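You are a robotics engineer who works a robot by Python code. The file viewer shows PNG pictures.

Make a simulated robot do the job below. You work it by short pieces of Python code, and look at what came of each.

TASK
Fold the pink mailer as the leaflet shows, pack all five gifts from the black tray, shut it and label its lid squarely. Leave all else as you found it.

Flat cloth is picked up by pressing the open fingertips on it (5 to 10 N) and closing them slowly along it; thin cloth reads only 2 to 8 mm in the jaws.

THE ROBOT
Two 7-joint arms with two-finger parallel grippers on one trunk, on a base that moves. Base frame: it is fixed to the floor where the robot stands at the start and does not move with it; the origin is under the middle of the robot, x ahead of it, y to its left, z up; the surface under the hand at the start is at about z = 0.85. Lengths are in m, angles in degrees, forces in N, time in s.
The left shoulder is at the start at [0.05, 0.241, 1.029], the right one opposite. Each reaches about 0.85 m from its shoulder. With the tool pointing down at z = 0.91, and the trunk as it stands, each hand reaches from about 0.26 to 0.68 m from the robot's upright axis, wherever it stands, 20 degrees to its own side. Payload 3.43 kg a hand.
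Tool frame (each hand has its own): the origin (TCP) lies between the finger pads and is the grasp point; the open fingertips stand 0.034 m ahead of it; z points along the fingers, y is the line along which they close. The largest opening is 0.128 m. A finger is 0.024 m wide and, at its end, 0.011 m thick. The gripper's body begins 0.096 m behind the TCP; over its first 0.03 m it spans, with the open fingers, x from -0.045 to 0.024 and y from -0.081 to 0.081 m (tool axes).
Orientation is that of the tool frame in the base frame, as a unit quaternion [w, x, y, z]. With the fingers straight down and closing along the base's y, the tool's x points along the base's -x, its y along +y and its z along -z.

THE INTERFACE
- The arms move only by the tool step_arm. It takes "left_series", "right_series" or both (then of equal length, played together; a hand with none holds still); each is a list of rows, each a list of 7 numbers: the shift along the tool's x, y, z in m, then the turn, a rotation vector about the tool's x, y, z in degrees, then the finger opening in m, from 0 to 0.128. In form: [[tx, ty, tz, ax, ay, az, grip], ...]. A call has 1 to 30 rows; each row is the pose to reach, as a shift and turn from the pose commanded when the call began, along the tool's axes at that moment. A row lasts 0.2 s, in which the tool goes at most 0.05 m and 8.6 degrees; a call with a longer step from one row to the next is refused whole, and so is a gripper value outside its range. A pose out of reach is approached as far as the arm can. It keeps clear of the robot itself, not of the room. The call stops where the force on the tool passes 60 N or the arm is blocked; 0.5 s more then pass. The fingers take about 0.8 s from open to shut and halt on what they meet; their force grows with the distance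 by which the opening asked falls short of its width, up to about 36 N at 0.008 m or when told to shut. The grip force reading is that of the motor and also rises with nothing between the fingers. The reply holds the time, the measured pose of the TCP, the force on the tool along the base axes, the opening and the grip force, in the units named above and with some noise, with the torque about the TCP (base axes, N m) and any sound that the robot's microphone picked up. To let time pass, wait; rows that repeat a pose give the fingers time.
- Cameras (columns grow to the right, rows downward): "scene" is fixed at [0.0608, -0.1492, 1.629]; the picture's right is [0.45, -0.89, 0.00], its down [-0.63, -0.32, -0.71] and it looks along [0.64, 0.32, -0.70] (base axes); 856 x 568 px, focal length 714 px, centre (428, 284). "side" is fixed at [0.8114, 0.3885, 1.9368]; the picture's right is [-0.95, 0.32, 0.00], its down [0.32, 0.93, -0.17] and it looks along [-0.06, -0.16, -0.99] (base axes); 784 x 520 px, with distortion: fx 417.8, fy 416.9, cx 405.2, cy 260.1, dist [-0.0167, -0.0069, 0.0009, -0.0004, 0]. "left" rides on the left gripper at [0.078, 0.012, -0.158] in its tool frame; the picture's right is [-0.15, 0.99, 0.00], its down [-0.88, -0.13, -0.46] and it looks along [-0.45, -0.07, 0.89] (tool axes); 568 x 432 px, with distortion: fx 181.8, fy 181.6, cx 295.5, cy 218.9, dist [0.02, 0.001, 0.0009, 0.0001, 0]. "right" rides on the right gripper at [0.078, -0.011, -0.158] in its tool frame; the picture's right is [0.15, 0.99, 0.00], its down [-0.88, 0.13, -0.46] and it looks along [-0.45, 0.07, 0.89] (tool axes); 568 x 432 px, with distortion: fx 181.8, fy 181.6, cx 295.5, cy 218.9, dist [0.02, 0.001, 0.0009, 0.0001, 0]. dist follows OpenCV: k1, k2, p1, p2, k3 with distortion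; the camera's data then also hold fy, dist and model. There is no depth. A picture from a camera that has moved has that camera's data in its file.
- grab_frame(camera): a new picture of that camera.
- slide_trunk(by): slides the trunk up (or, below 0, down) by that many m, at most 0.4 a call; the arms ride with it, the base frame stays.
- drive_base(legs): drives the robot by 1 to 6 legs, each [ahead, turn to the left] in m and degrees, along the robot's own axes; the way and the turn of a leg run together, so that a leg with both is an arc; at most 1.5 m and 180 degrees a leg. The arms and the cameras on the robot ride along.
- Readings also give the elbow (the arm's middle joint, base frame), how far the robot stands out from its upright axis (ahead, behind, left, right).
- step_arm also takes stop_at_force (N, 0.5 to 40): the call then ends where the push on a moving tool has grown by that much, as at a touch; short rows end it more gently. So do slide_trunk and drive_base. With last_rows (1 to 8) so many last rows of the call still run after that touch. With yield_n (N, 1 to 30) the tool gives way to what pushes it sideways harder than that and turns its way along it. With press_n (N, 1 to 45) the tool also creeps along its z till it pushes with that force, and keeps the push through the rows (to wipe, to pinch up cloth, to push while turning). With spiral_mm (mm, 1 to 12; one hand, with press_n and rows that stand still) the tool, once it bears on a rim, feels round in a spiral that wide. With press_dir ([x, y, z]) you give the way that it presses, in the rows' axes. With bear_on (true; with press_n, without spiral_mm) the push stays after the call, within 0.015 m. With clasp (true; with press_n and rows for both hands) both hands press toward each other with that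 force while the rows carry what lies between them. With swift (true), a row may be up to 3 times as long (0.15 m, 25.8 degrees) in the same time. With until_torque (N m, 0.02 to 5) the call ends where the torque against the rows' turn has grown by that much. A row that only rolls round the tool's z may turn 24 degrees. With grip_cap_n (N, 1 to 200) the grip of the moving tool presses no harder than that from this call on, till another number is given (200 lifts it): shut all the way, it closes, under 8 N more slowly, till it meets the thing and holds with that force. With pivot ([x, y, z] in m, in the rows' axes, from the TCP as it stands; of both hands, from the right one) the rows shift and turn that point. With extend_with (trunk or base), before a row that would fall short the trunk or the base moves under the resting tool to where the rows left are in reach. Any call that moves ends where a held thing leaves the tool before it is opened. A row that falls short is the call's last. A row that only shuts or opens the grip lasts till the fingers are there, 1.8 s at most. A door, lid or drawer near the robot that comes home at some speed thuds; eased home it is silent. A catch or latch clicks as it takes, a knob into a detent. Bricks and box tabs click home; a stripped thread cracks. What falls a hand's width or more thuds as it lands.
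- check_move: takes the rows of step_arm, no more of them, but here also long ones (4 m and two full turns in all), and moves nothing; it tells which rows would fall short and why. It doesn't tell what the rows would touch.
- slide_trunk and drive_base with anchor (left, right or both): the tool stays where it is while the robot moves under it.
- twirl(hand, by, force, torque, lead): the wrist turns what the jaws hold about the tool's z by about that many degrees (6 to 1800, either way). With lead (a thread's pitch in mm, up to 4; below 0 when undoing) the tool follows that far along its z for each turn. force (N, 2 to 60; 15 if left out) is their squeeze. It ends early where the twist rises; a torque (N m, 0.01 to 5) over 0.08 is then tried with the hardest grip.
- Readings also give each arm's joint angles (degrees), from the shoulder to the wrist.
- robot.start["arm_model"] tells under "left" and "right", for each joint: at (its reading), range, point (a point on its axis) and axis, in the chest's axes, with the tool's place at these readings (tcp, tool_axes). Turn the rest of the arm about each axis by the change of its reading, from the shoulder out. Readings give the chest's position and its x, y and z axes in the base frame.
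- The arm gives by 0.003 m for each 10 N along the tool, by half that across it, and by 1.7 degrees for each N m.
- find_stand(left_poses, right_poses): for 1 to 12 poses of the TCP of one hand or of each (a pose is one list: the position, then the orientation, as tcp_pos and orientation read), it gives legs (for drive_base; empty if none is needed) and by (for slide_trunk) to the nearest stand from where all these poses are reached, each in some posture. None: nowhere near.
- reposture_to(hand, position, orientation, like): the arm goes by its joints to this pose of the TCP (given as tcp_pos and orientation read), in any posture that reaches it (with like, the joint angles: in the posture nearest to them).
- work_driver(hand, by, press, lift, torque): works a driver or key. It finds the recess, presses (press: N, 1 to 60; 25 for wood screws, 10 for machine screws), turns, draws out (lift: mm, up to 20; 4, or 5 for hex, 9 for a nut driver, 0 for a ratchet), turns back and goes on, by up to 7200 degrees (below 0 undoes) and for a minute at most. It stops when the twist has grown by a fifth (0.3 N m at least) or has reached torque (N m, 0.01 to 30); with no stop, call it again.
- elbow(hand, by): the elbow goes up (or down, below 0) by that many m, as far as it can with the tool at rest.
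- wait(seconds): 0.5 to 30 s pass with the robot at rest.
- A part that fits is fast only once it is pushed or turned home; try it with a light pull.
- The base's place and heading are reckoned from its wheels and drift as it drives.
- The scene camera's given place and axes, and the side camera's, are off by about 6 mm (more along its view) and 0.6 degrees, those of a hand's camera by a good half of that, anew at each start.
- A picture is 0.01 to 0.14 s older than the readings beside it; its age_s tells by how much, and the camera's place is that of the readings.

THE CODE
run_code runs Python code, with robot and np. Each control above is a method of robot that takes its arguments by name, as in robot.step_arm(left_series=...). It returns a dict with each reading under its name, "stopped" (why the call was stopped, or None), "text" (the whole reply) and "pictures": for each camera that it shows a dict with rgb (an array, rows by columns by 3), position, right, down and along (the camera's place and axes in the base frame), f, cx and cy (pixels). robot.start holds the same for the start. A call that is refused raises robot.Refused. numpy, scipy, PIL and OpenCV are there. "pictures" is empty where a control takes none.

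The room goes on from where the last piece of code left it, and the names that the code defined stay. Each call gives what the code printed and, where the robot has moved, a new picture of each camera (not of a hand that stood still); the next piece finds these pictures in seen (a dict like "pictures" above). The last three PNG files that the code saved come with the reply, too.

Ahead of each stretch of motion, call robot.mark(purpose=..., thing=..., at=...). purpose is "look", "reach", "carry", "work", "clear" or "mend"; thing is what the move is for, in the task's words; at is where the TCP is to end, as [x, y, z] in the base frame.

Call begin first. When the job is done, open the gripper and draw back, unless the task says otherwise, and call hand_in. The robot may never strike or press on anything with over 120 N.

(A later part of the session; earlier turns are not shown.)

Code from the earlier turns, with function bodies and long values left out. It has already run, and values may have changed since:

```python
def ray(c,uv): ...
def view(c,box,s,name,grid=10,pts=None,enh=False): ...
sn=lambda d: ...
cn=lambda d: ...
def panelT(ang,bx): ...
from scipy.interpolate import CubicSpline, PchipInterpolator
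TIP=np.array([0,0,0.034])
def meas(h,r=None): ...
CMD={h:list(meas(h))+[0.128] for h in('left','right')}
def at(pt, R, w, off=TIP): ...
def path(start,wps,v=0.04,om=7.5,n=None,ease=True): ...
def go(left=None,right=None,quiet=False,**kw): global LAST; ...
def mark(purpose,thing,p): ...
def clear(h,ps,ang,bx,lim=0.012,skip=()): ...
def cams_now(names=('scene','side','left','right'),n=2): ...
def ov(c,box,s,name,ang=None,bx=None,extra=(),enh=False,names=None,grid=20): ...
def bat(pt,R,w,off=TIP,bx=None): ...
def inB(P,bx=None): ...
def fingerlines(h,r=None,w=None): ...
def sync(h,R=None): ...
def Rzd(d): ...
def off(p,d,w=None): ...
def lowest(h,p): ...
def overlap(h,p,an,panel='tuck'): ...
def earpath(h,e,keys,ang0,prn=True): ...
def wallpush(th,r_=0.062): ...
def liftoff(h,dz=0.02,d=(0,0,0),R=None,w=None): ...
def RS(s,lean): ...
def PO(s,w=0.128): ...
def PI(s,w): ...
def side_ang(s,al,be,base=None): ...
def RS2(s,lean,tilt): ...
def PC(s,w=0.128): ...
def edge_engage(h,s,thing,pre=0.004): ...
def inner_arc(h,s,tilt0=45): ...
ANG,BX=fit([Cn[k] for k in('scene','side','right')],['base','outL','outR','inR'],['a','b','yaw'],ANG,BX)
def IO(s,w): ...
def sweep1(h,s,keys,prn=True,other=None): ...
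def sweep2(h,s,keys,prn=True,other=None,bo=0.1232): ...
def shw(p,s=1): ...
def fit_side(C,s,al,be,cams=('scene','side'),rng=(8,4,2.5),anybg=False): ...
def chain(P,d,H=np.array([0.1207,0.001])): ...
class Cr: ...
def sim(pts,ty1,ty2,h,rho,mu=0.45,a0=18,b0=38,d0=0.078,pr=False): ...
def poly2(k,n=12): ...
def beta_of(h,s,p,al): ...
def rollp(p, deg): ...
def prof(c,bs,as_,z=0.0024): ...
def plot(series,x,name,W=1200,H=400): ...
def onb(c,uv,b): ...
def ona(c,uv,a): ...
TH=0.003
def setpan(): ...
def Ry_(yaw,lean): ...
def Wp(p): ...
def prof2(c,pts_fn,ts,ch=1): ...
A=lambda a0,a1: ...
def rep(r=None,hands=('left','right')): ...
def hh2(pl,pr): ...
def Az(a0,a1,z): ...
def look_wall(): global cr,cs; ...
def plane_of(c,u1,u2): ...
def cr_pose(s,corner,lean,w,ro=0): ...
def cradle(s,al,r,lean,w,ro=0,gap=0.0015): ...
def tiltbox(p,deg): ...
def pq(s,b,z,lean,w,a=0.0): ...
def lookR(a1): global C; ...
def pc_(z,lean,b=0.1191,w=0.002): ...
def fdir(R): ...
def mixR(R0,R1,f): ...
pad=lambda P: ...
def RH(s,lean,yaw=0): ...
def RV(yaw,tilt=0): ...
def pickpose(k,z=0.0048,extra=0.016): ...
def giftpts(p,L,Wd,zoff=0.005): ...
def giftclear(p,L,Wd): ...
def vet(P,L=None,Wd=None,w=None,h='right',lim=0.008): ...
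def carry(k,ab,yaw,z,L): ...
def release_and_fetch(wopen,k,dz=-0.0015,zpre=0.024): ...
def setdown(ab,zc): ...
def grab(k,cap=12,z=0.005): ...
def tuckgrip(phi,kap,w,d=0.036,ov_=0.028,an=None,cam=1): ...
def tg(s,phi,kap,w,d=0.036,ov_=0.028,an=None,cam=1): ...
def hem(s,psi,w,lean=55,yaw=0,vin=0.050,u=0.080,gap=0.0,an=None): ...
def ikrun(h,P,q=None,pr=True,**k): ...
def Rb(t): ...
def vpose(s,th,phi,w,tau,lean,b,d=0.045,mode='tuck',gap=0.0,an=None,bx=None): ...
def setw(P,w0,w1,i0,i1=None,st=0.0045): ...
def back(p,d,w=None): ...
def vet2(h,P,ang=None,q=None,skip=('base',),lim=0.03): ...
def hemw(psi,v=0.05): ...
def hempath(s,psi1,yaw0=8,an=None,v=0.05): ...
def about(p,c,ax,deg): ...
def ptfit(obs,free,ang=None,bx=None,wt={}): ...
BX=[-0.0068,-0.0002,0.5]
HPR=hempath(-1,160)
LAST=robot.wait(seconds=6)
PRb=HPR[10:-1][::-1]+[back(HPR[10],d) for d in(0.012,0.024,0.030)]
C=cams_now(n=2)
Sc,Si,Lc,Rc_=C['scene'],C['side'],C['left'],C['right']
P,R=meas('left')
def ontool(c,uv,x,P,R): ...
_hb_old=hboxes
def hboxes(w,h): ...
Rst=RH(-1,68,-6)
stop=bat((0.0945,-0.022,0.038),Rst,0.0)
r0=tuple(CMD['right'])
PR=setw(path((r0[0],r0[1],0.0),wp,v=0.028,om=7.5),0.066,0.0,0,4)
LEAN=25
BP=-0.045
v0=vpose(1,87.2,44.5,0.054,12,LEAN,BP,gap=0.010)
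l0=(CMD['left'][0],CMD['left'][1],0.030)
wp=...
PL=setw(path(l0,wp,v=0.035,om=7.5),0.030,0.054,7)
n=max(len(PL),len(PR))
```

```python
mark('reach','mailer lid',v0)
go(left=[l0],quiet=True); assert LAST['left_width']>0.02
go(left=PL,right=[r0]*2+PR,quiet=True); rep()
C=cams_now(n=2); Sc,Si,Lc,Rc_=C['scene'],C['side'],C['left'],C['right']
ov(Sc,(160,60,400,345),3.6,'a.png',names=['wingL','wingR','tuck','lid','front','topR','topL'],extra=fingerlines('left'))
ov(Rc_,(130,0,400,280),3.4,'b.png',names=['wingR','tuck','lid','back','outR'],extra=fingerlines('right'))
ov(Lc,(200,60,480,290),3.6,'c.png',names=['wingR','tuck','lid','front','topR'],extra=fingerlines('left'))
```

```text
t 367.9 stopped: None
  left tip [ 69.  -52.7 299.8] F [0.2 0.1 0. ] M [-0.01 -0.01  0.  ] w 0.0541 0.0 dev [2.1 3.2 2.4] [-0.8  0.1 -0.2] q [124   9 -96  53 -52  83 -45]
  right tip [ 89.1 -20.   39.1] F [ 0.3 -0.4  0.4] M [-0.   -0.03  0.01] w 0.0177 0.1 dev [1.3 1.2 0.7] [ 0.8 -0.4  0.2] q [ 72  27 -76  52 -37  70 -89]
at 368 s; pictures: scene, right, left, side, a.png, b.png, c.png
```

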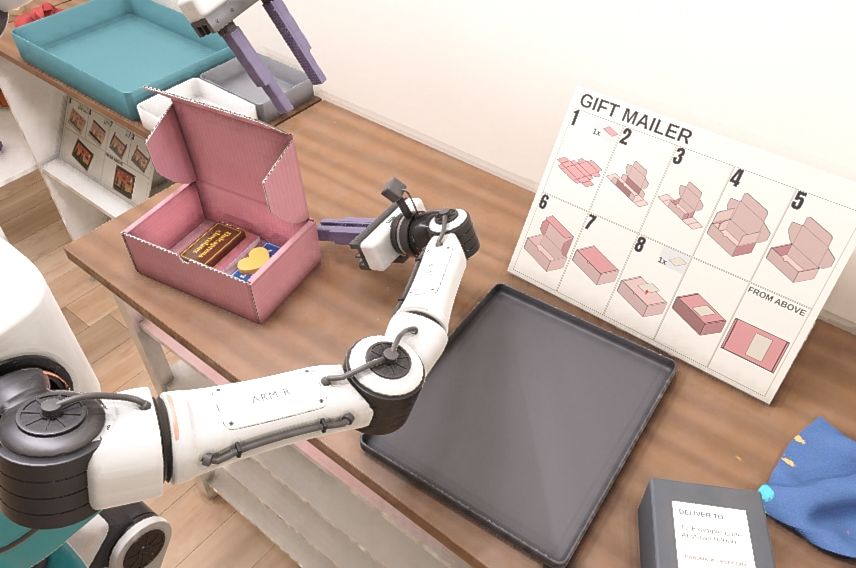

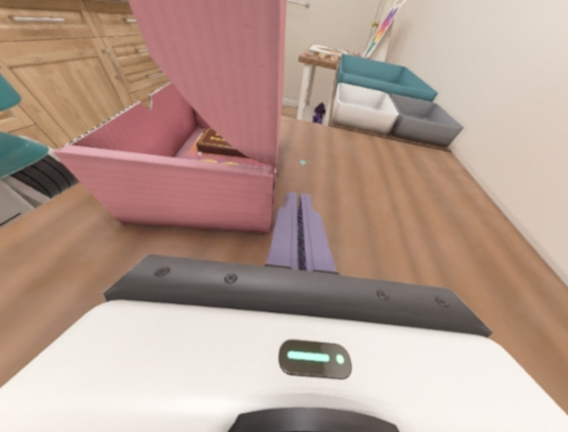

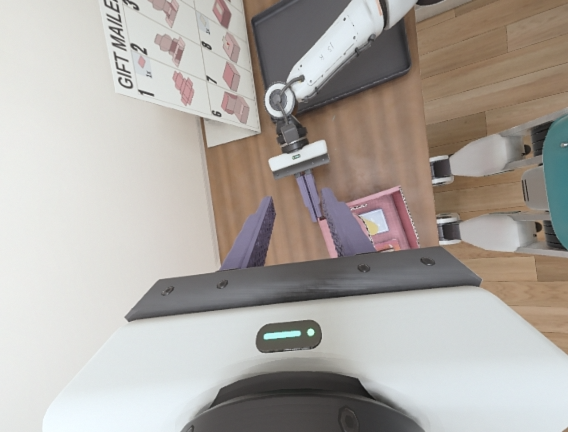

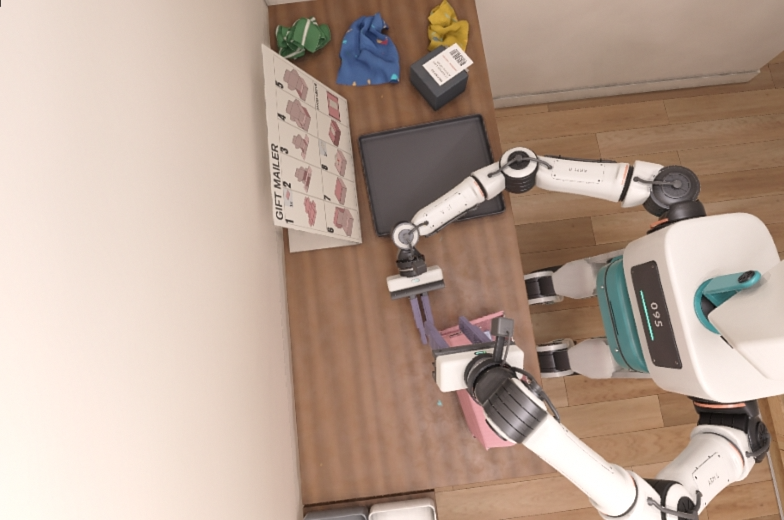

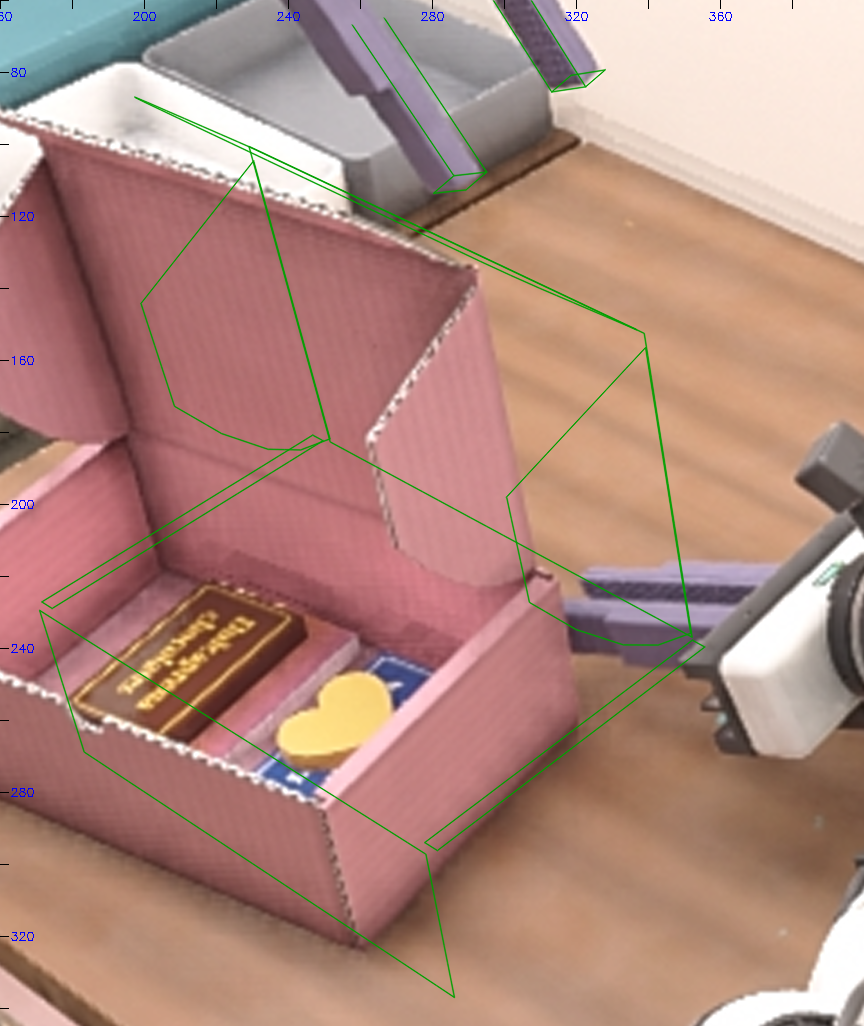

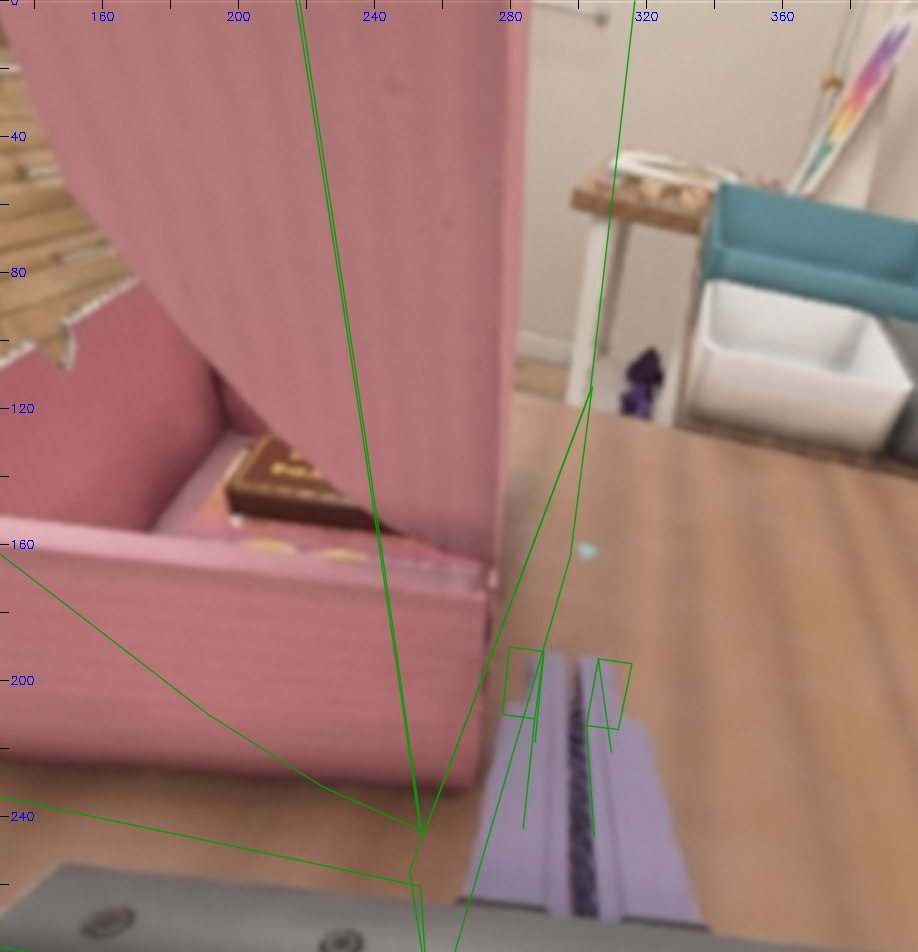

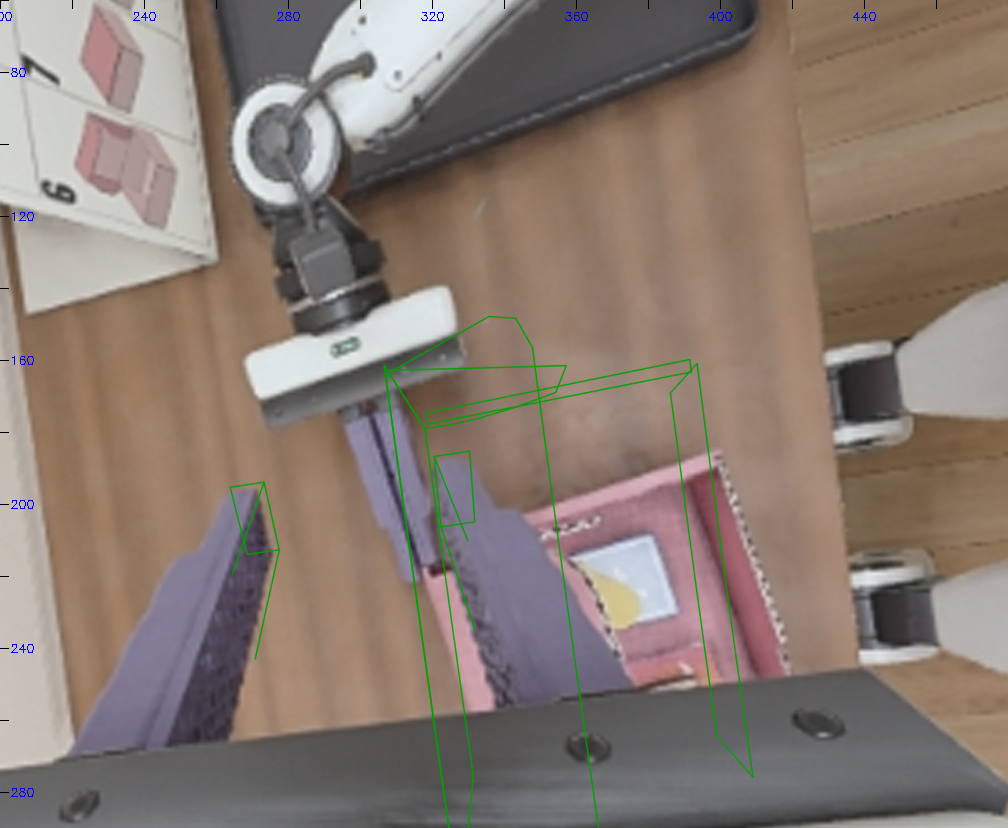

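```python
view(Sc,(105,70,335,335),4.2,'a.png',grid=10)
view(Si,(420,295,540,460),6,'b.png',grid=10)
view(Rc_,(40,0,320,250),4,'c.png',grid=10)
LAST2=robot.grab_frame(camera='right'); print([k for k in LAST2 if 'width' in k], LAST2.get('right_width'))
```

```text
[] None
at 368 s; pictures: a.png, b.png, c.png
```

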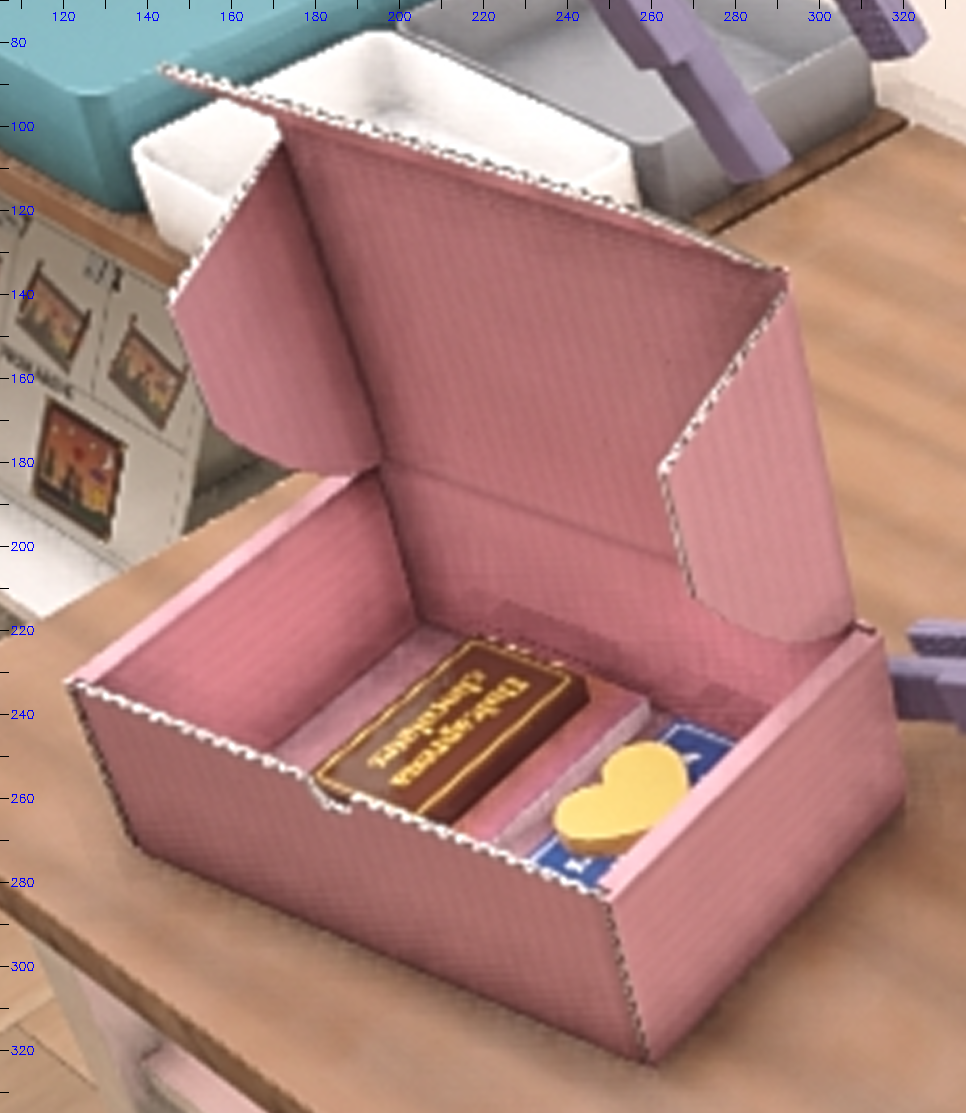

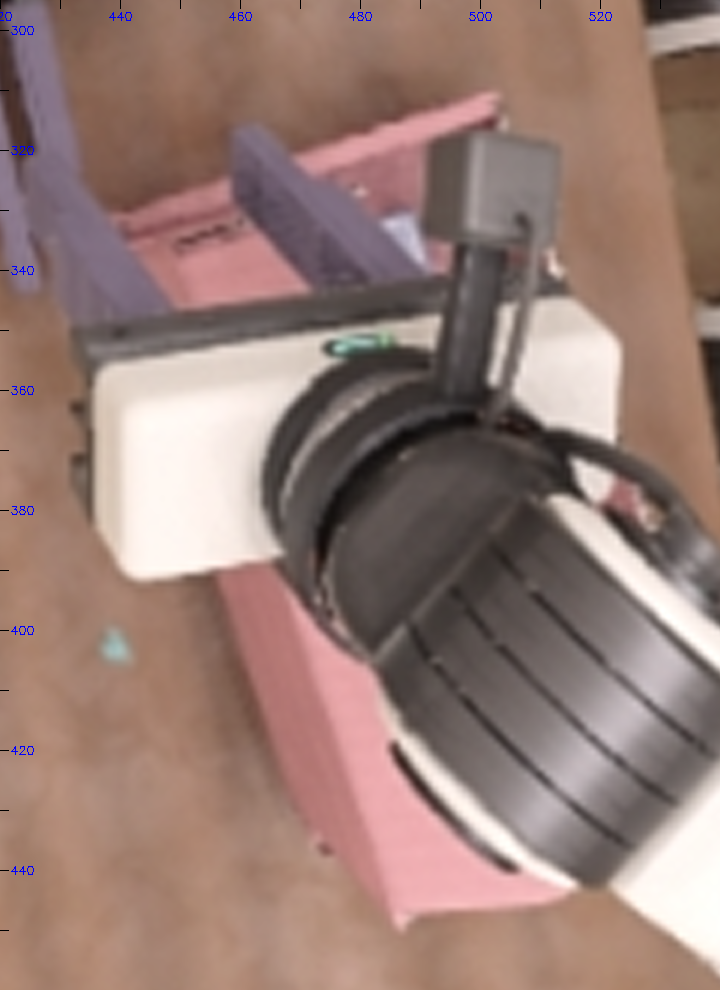

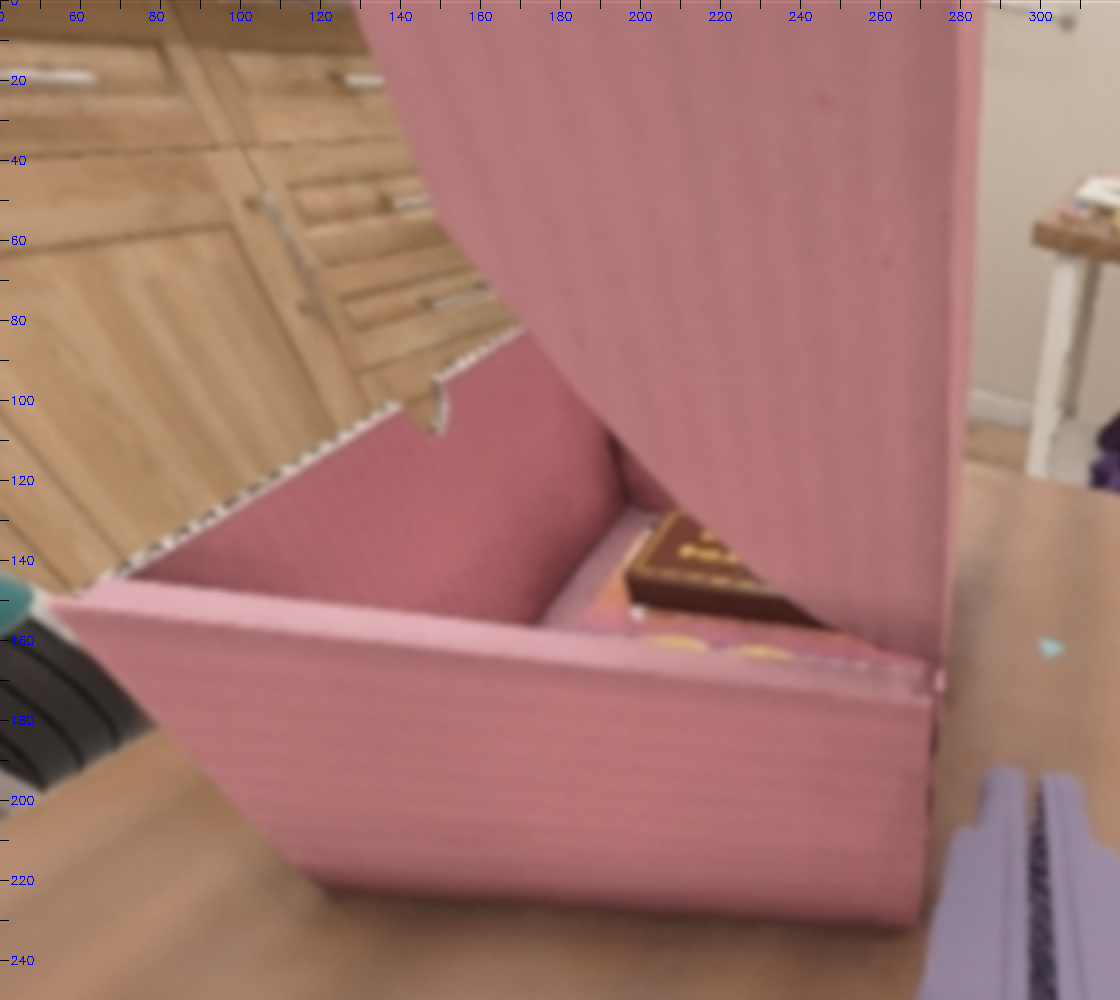

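```python
obs=[(Sc,'outL',(-0.081,0.2047),(121.8,232.6)),(Sc,'front',(-0.1625,-0.1195),(250.2,283.6)),(Sc,'base',(-0.081,-0.1223),(259.8,321.8)),(Sc,'base',(-0.081,0.1223),(138.6,272)),
(Sc,'wingL',(0.2845,0.1865),(146,141.4)),(Sc,'wingL',(0.232,0.1865),(156,171)),(Sc,'wingR',(0.2845,-0.1865),(262.6,181.4)),(Sc,'wingR',(0.232,-0.1865),(270.2,212.4)),(Sc,'wingR',(0.311,-0.1125),(292.1,139)),(Sc,'wingL',(0.311,0.1125),(171.9,103.3)),(Sc,'tuck',(0.389,0.104),(143.3,86.2)),(Sc,'back',(0.1625,-0.1195),(313.6,219.8)),
(Si,'outR',(-0.081,-0.2047),(502.5,311.2)),(Si,'lid',(0.3177,0.113),(486.7,448.7)),(Si,'back',(0.1625,0.1195),(473,436.3)),
(Rc_,'outR',(-0.081,-0.2047),(54,151)),(Rc_,'outR',(0.081,-0.2047),(272.5,174.5)),(Rc_,'base',(-0.081,-0.1223),(121.8,222.3)),(Rc_,'base',(0.081,-0.1223),(269.5,229.5))]
a2,b2=ptfit(obs,['a','b','yaw','lid','tuck','wingL','wingR'],bx=[-0.03,0.08,10])
ov(Sc,(105,70,335,335),4.2,'a.png',names=['wingL','wingR','tuck','lid','front','topR','topL','outR'],ang=a2,bx=b2)
ov(Rc_,(40,0,340,270),3.6,'b.png',names=['wingR','lid','back','outR','topR','front'],ang=a2,bx=b2)
ov(Lc,(290,160,440,265),6,'c.png',names=['wingR','tuck','front','topR'],ang=a2,bx=b2)
```

```text
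ptfit {'a': (-35.7, 0.6), 'b': (65.6, 0.5), 'yaw': (10.9, 0.2), 'lid': (-0.0, 0.4), 'tuck': (46.5, 1.4), 'wingL': (93.8, 1.2), 'wingR': (93.5, 1.2)} 
res [[0.5, -0.3], [-1.0, -0.8], [0.3, 1.4], [-0.5, -0.4], [-0.4, 0.9], [0.2, 0.0], [0.3, 0.6], [-0.2, -1.1], [1.7, -0.3], [0.4, -1.9], [-2.7, -0.3], [-0.8, 0.4], [0.1, -0.4], [0.6, 0.8], [0.3, -1.5], [-0.2, -0.9], [2.6, 0.3], [-1.4, -0.8], [1.8, 2.1]]
at 368 s; pictures: a.png, b.png, c.png
```

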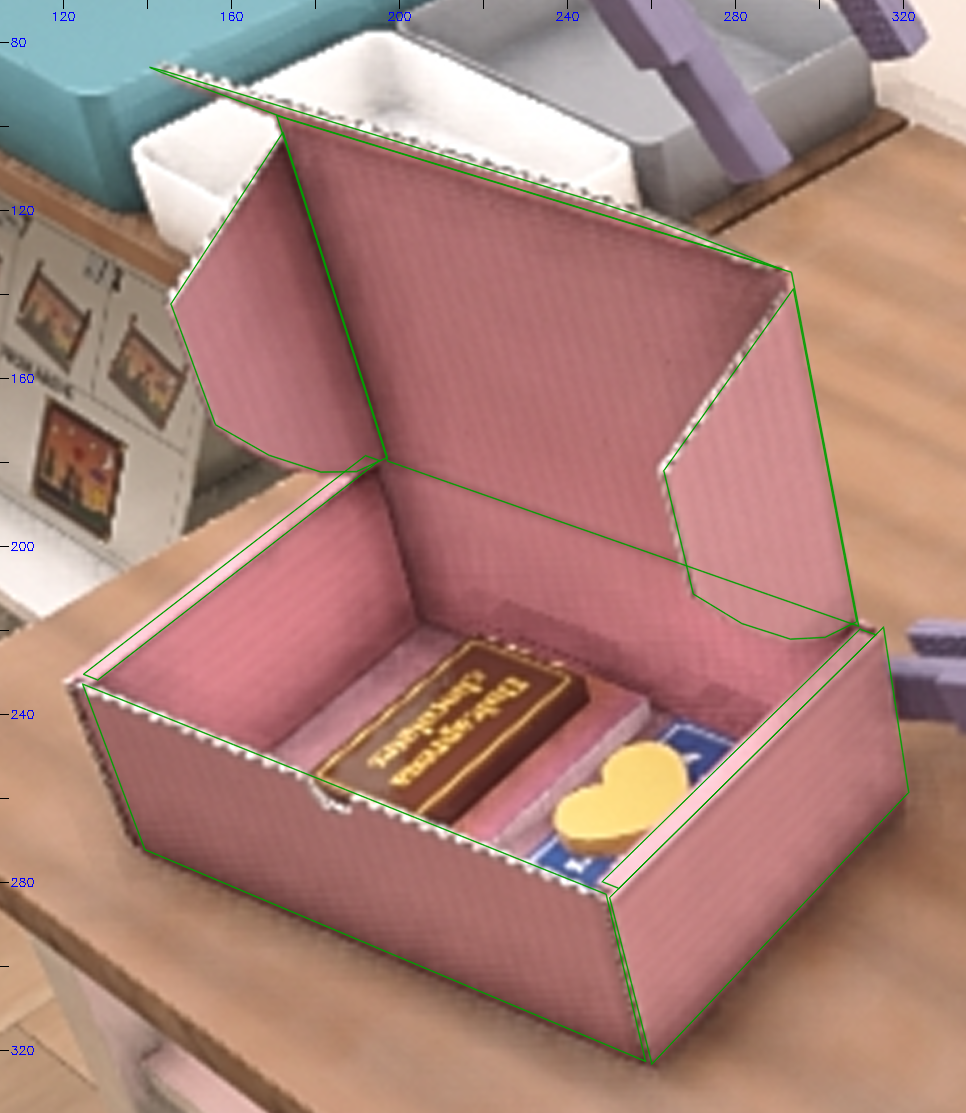

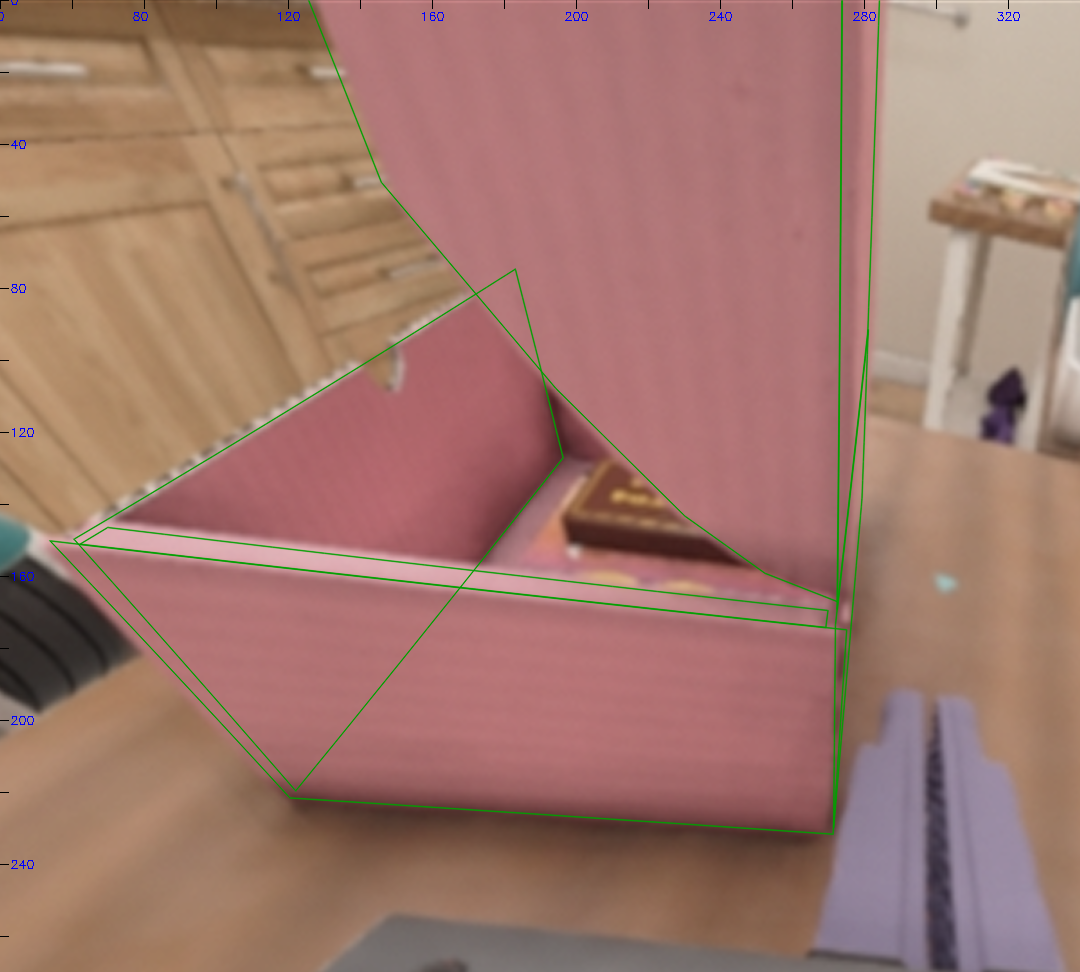

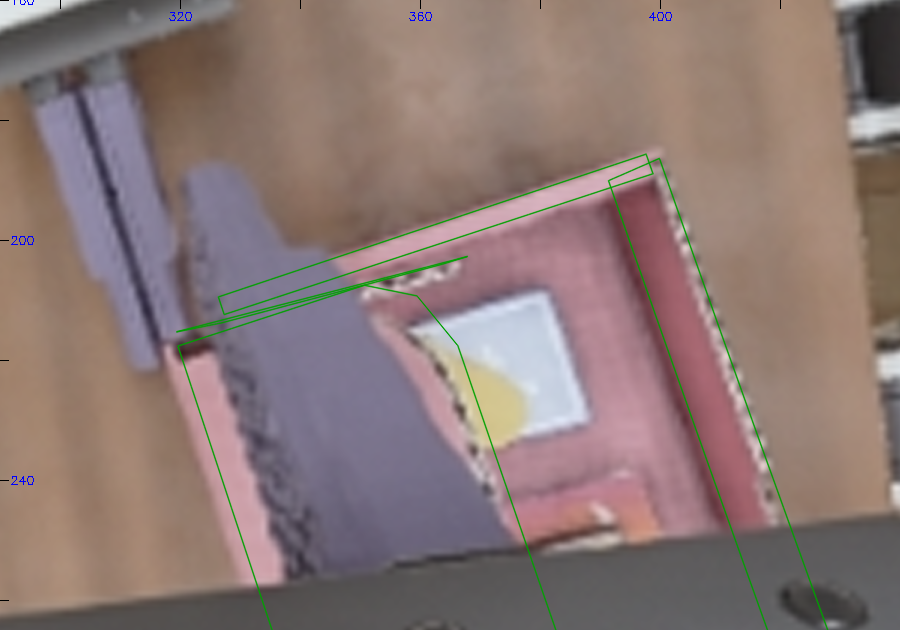

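```python
BX=[float(x) for x in b2]; ANG.update(lid=0.0,tuck=46.5,wingL=94,wingR=94)
sync('left'); sync('right')
for yw,bb,ln in((-6,-0.022,68),(-3,-0.022,68),(0,-0.02,68),(-6,-0.03,60)):
    stop=bat((0.0945+(6+yw)*0.0008,bb,0.038),RH(-1,ln,yw),0.0); ikrun('right',[stop]); print(clear('right',stop,ANG,BX,lim=0.03,skip=('base',))[:4])
BP=-0.05
V=[vpose(1,th,ph,0.054,tau,LEAN,BP) for th,ph,tau in((88,46.5,12),(70,56,16),(50,68,22),(36,90,26),(29,110,26))]+[vpose(1,0,90,0.078,26,LEAN,BP,mode='lid')]
ikrun('left',V);
```

```text
right 0 tip [ 94. -22.  38.] err 0.0 0.0 q [ 77  12 -85  39 -31  76 -94] elb [-135. -303.  188.]
[('back', 'tip-', 2.3), ('back', 'fin-', 2.4), ('outR', 'fin-', 6.4), ('lid', 'fin-', 6.9)]
right 0 tip [ 97. -22.  38.] err 0.0 0.0 q [ 76  15 -85  46 -31  70 -91] elb [-138. -321.  186.]
[('back', 'fin-', 2.5), ('outR', 'fin-', 3.6), ('back', 'tip-', 4.7), ('lid', 'fin-', 5.4)]
right 0 tip [ 99. -20.  38.] err 0.0 0.0 q [ 76  18 -85  51 -32  65 -89] elb [-141. -335.  185.]
[('outR', 'fin-', 0.8), ('back', 'fin-', 2.5), ('earBR', 'fin-', 3.0), ('lid', 'fin-', 3.6)]
right 0 tip [ 94. -30.  38.] err 0.0 0.0 q [ 80  14 -85  44 -39  74 -87] elb [-133. -311.  204.]
[('back', 'tip-', 2.3), ('back', 'fin-', 2.3), ('lid', 'fin-', 4.5), ('outR', 'fin-', 5.6)]
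left 0 tip [ 68. -61. 289.] err 0.0 0.0 q [120  25 -85  76 -66  85 -26] elb [-199.  336.  405.]
left 1 tip [  6. -61. 259.] err 0.0 0.0 q [121  32 -85  98 -70  79 -12] elb [-216.  370.  401.]
left 2 tip [-42. -61. 205.] err 0.0 0.0 q [119  36 -85 119 -82  74   3] elb [-219.  387.  385.]
left 3 tip [-53. -61. 155.] err 0.0 0.0 q [111  36 -85 129 -96  74  12] elb [-205.  387.  354.]
left 4 tip [-44. -61. 130.] err 0.0 0.0 q [ 106   36  -85  129 -102   74   12] elb [-197.  389.  329.]
left 5 tip [-69. -61.  72.] err 0.0 0.0 q [  94   35  -85  136 -115   78   18] elb [-184.  383.  276.]
at 368 s; pictures: none, as the robot has not moved
```

```python
LEAN=18; WV=0.058
KEY=np.array([(88,46.5,12),(75,49,15),(60,52,19),(48,56,23),(40,63,26),(36,73,27),(34,84,27),(32.5,96,27),(31,105,27),(29.5,110,27)],float)
def keyinterp(K,step=0.012):
    P=np.array([vpose(1,t,p,WV,ta,LEAN,BP)[0] for t,p,ta in K]); s=np.r_[0,np.cumsum(np.linalg.norm(np.diff(P,axis=0),axis=1))]
    return PchipInterpolator(s,K),s
fK,sK=keyinterp(KEY); print(sK.round(3))
def angs_of(th,ph): a=dict(ANG); a['lid']=180-a['back']-th; a['tuck']=ph; return a
for s_ in np.linspace(0,sK[-1],22):
    th,ph,ta=fK(s_); p=vpose(1,th,ph,WV,ta,LEAN,BP); a=angs_of(th,ph)
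    Ml=0.53*(88-th)*1.04-4*cn(th); Mt=max(0.3,ph-max(46.5,0.47*ph)); d=56 if (90-ta)-(th-ph)<90 else 45
    ratio=(Ml/Mt*d-d-155*cn(ph))/(155*sn(ph))
    T=panelT(a,BX)['tuck']; tip=inB(T[0]@[0.394,0,-TH/2]+T[1])*1e3
    c=[(n,k,v) for n,k,v in clear('left',p,a,BX,lim=0.02,skip=('base',)) if not(n=='tuck' and k=='tip+')]
    print(round(th,1),round(ph,1),round(ta),'mu',round(ratio,2),'tucktip',tip[[0,2]].round(),'tip',(inB(p[0]+p[1]@TIP)*1e3).round(),c[:3])
```

```text
[0.    0.048 0.104 0.148 0.18  0.199 0.211 0.223 0.232 0.237]
88.0 46.5 12 mu -1.68 tucktip [ 17. 290.] tip [ 70. -61. 288.] []
85.0 47.1 13 mu -0.29 tucktip [  5. 286.] tip [ 60. -61. 286.] []
82.0 47.6 13 mu -0.22 tucktip [ -6. 281.] tip [ 49. -61. 282.] []
78.9 48.2 14 mu -0.2 tucktip [-16. 276.] tip [ 39. -61. 278.] []
75.9 48.8 15 mu -0.18 tucktip [-27. 270.] tip [ 29. -61. 274.] []
72.8 49.4 16 mu -0.16 tucktip [-37. 263.] tip [ 19. -61. 269.] []
69.8 50.0 16 mu -0.14 tucktip [-47. 256.] tip [ 10. -61. 264.] []
66.7 50.5 17 mu -0.12 tucktip [-56. 248.] tip [  1. -61. 258.] []
63.6 51.2 18 mu -0.11 tucktip [-65. 240.] tip [ -8. -61. 251.] []
60.6 51.9 19 mu -0.12 tucktip [-73. 231.] tip [-17. -61. 244.] []
57.5 52.6 20 mu -0.13 tucktip [-81. 222.] tip [-25. -61. 237.] []
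54.4 53.5 21 mu -0.15 tucktip [-88. 212.] tip [-32. -61. 229.] []
51.4 54.5 22 mu -0.18 tucktip [-95. 201.] tip [-39. -61. 221.] []
48.4 55.8 23 mu -0.22 tucktip [-101.  191.] tip [-45. -61. 212.] []
45.4 57.5 24 mu -0.26 tucktip [-106.  179.] tip [-51. -61. 203.] [('lid', 'tip-', 18.0), ('tuck', 'tip-', 18.0)]
42.6 59.9 25 mu -0.31 tucktip [-109.  167.] tip [-55. -61. 193.] [('lid', 'tip-', 14.9), ('tuck', 'tip-', 15.0)]
39.9 63.2 26 mu -0.34 tucktip [-112.  154.] tip [-59. -61. 183.] [('lid', 'tip-', 12.3), ('tuck', 'tip-', 12.4)]
37.4 68.6 27 mu -0.35 tucktip [-111.  139.] tip [-60. -61. 171.] [('lid', 'tip-', 9.8), ('tuck', 'tip-', 11.5)]
35.2 76.4 27 mu -0.28 tucktip [-107.  123.] tip [-59. -61. 160.] [('lid', 'tip-', 7.2), ('tuck', 'tip-', 12.5)]
33.6 87.1 27 mu -0.15 tucktip [-98. 108.] tip [-55. -61. 150.] [('lid', 'tip-', 4.6), ('tuck', 'tip-', 15.6)]
32.0 99.1 27 mu 0.02 tucktip [-84.  96.] tip [-48. -61. 141.] [('lid', 'tip-', 4.0)]
29.5 110.0 27 mu 0.21 tucktip [-71.  84.] tip [-42. -61. 132.] [('lid', 'tip-', 4.7)]
at 368 s; pictures: none, as the robot has not moved
```

```python
stop=bat((0.0955,-0.024,0.038),RH(-1,67,-5),0.0)
r0=tuple(CMD['right'])
PR=path(r0,[bat((0.104,-0.066,0.040),mixR(Rzd(-BX[2])@r0[1],RH(-1,67,-5),0.7),0.0),stop],v=0.022,om=6)
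q=vet2('right',PR)
v0=vpose(1,88,46.5,WV,12,LEAN,BP,gap=0.008)
l0=tuple(CMD['left'])
PL=path((l0[0],l0[1],WV),[off(v0,(0.004,-0.035,0.006)),v0],v=0.022,om=6)
qL=vet2('left',PL)
mark('mend','mailer (pushed aside)',v0)
go(left=PL,right=PR,quiet=True); rep()
C=cams_now(n=2); Sc,Si,Lc,Rc_=C['scene'],C['side'],C['left'],C['right']
ov(Sc,(105,40,365,335),3.6,'a.png',names=['wingL','wingR','tuck','front','topR','topL'],extra=fingerlines('left'))
ov(Rc_,(100,0,400,280),3.2,'b.png',names=['wingR','lid','back','outR'],extra=fingerlines('right'))
```

```text
right 6 rows; 0:outR/tip- 12 | 1:outR/fin- 7 | 2:outR/fin- 8 | 3:back/fin- 7 | 4:back/fin- 4 | 5:back/fin- 3 ; q [ 77.  13. -85.  42. -32.  74. -92.]
left 6 rows; 0:tuck/tip+ 18 | 1:tuck/tip+ 17 | 2:tuck/tip+ 16 | 3:tuck/tip+ 14 | 4:tuck/tip+ 10 | 5:tuck/tip+ 8 ; q [122.  18. -86.  67. -69.  92. -28.]
t 370.1 stopped: None
  left tip [ 47.9  18.4 293.9] F [ 0.1 -0.3  0.6] M [0.   0.04 0.01] w 0.058 0.1 dev [-2.1 -0.6 -0.5] [-1.  -0.1 -0.3] q [ 131   18 -103   68  -54   84  -32]
  right tip [62.7 59.7 39.5] F [0.6 0.1 0.2] M [-0.02 -0.   -0.02] w 0.0 26.3 dev [-0.1 -0.4  1.4] [ 0.4 -0.7  0.1] q [ 74  13 -77  43 -39  75 -90]
at 370 s; pictures: scene, right, left, side, a.png, b.png
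```

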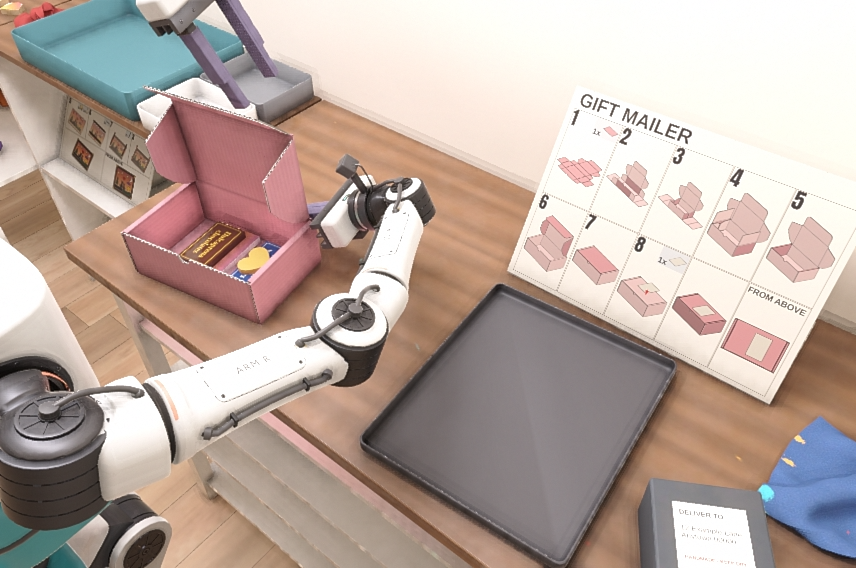

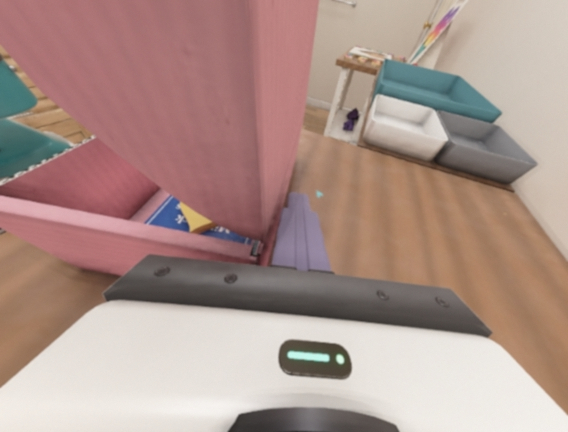

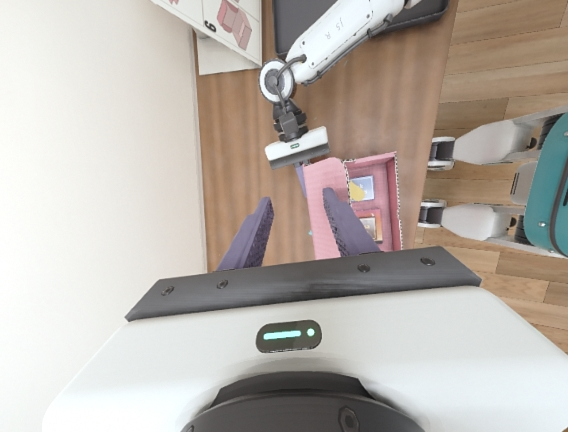

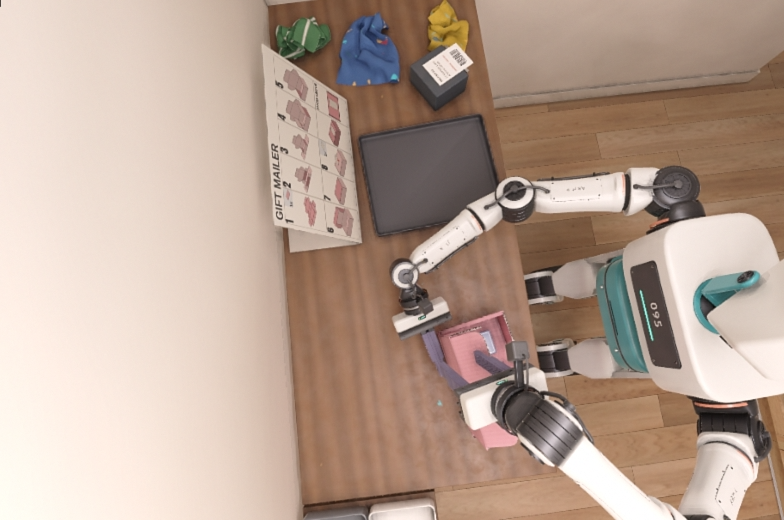

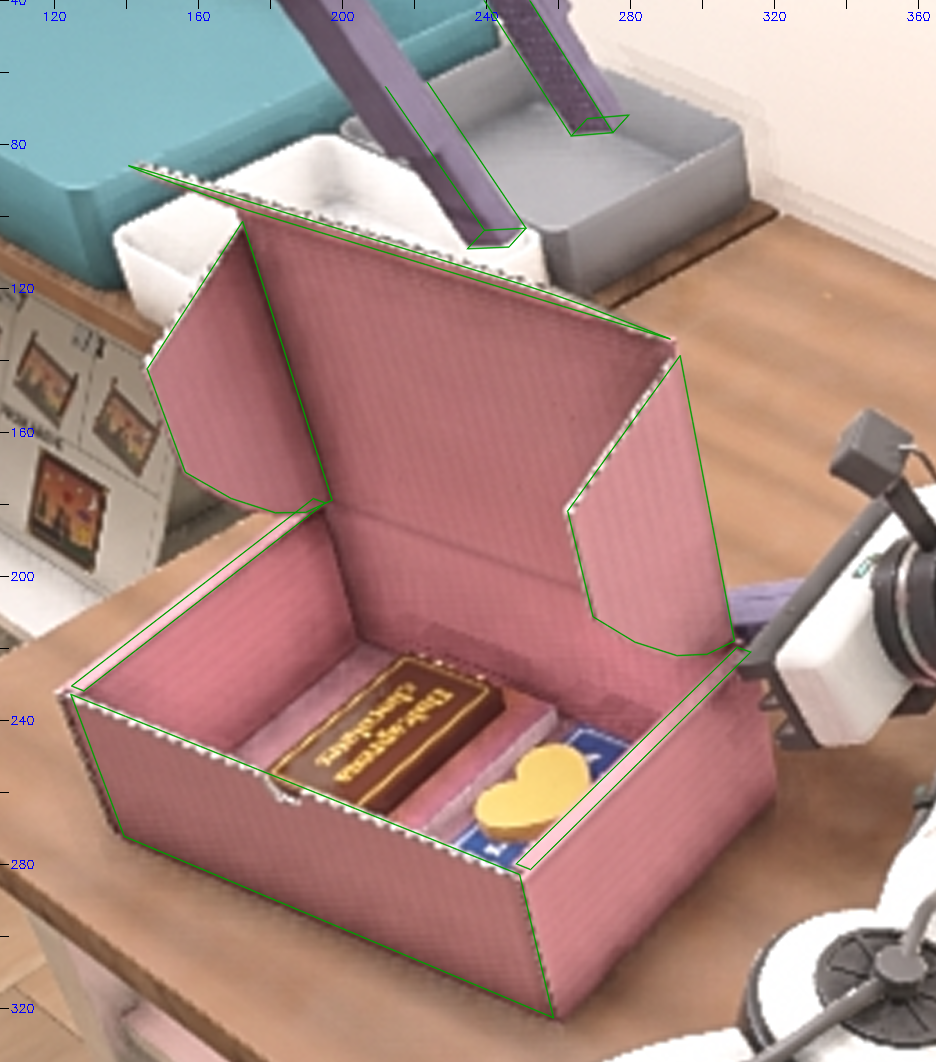

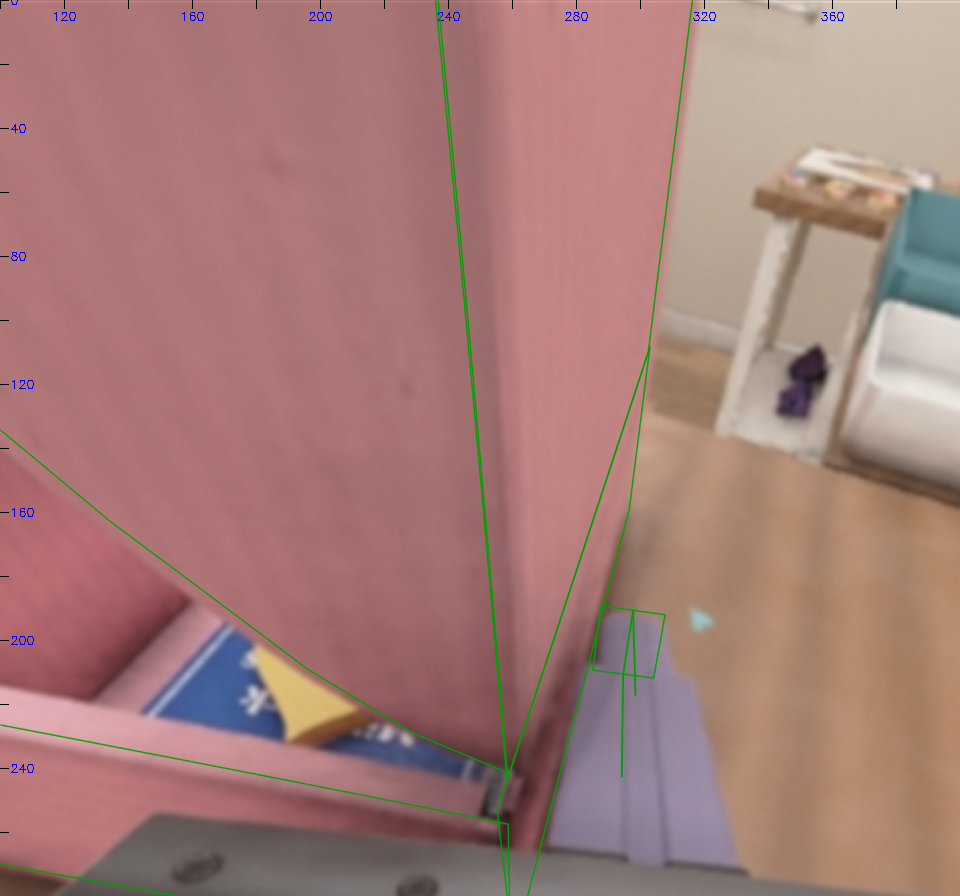

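```python
sync('left')
def stroke(s0,s1,step=0.012,fK_=None):
    n=max(2,int(np.ceil((s1-s0)/step))+1); u=np.arange(1,n+1)/n; e=min(0.3,1.5/n); vv=1/(1-e)
    u=np.where(u<e,vv*u*u/(2*e),np.where(u>1-e,1-vv*(1-u)**2/(2*e),vv*(u-e/2)))
    return [vpose(1,*(fK_ or fK)(s0+(s1-s0)*x)[:2],WV,(fK_ or fK)(s0+(s1-s0)*x)[2],LEAN,BP) for x in u]
PL=[vpose(1,88,46.5,WV,12,LEAN,BP,gap=0.003)]+stroke(0,sK[5])
mark('work','mailer lid',PL[-1])
go(left=PL,quiet=True); rep()
C=cams_now(n=2); Sc,Si,Lc,Rc_=C['scene'],C['side'],C['left'],C['right']
A1=angs_of(36,73)
ov(Sc,(80,100,340,335),3.8,'a.png',names=['lid','wingR','tuck','front','topR'],ang=A1,extra=fingerlines('left'))
ov(Rc_,(0,0,330,280),3.2,'b.png',names=['wingR','lid','back','outR','tuck'],ang=A1,extra=fingerlines('left'))
ov(Lc,(170,70,430,280),3.8,'c.png',names=['lid','tuck','front','topR'],ang=A1)
```

```text
t 374.3 stopped: None
  left tip [-82.5 -10.4 166.3] F [-0.9 -0.2  1.5] M [0.   0.08 0.01] w 0.0579 0.5 dev [ 1.2 -4.   0.7] [-0.7  0.3  0.1] q [ 142   25 -110  125  -79   57   13]
  right tip [62.4 59.7 40. ] F [ 1.2 -0.2 -0.5] M [-0.01 -0.   -0.04] w 0.0 26.5 dev [-0.4 -0.5  1.8] [ 0.5 -0.6  0. ] q [ 74  13 -77  43 -39  75 -90]
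at 374 s; pictures: scene, left, side, a.png, b.png, c.png
```

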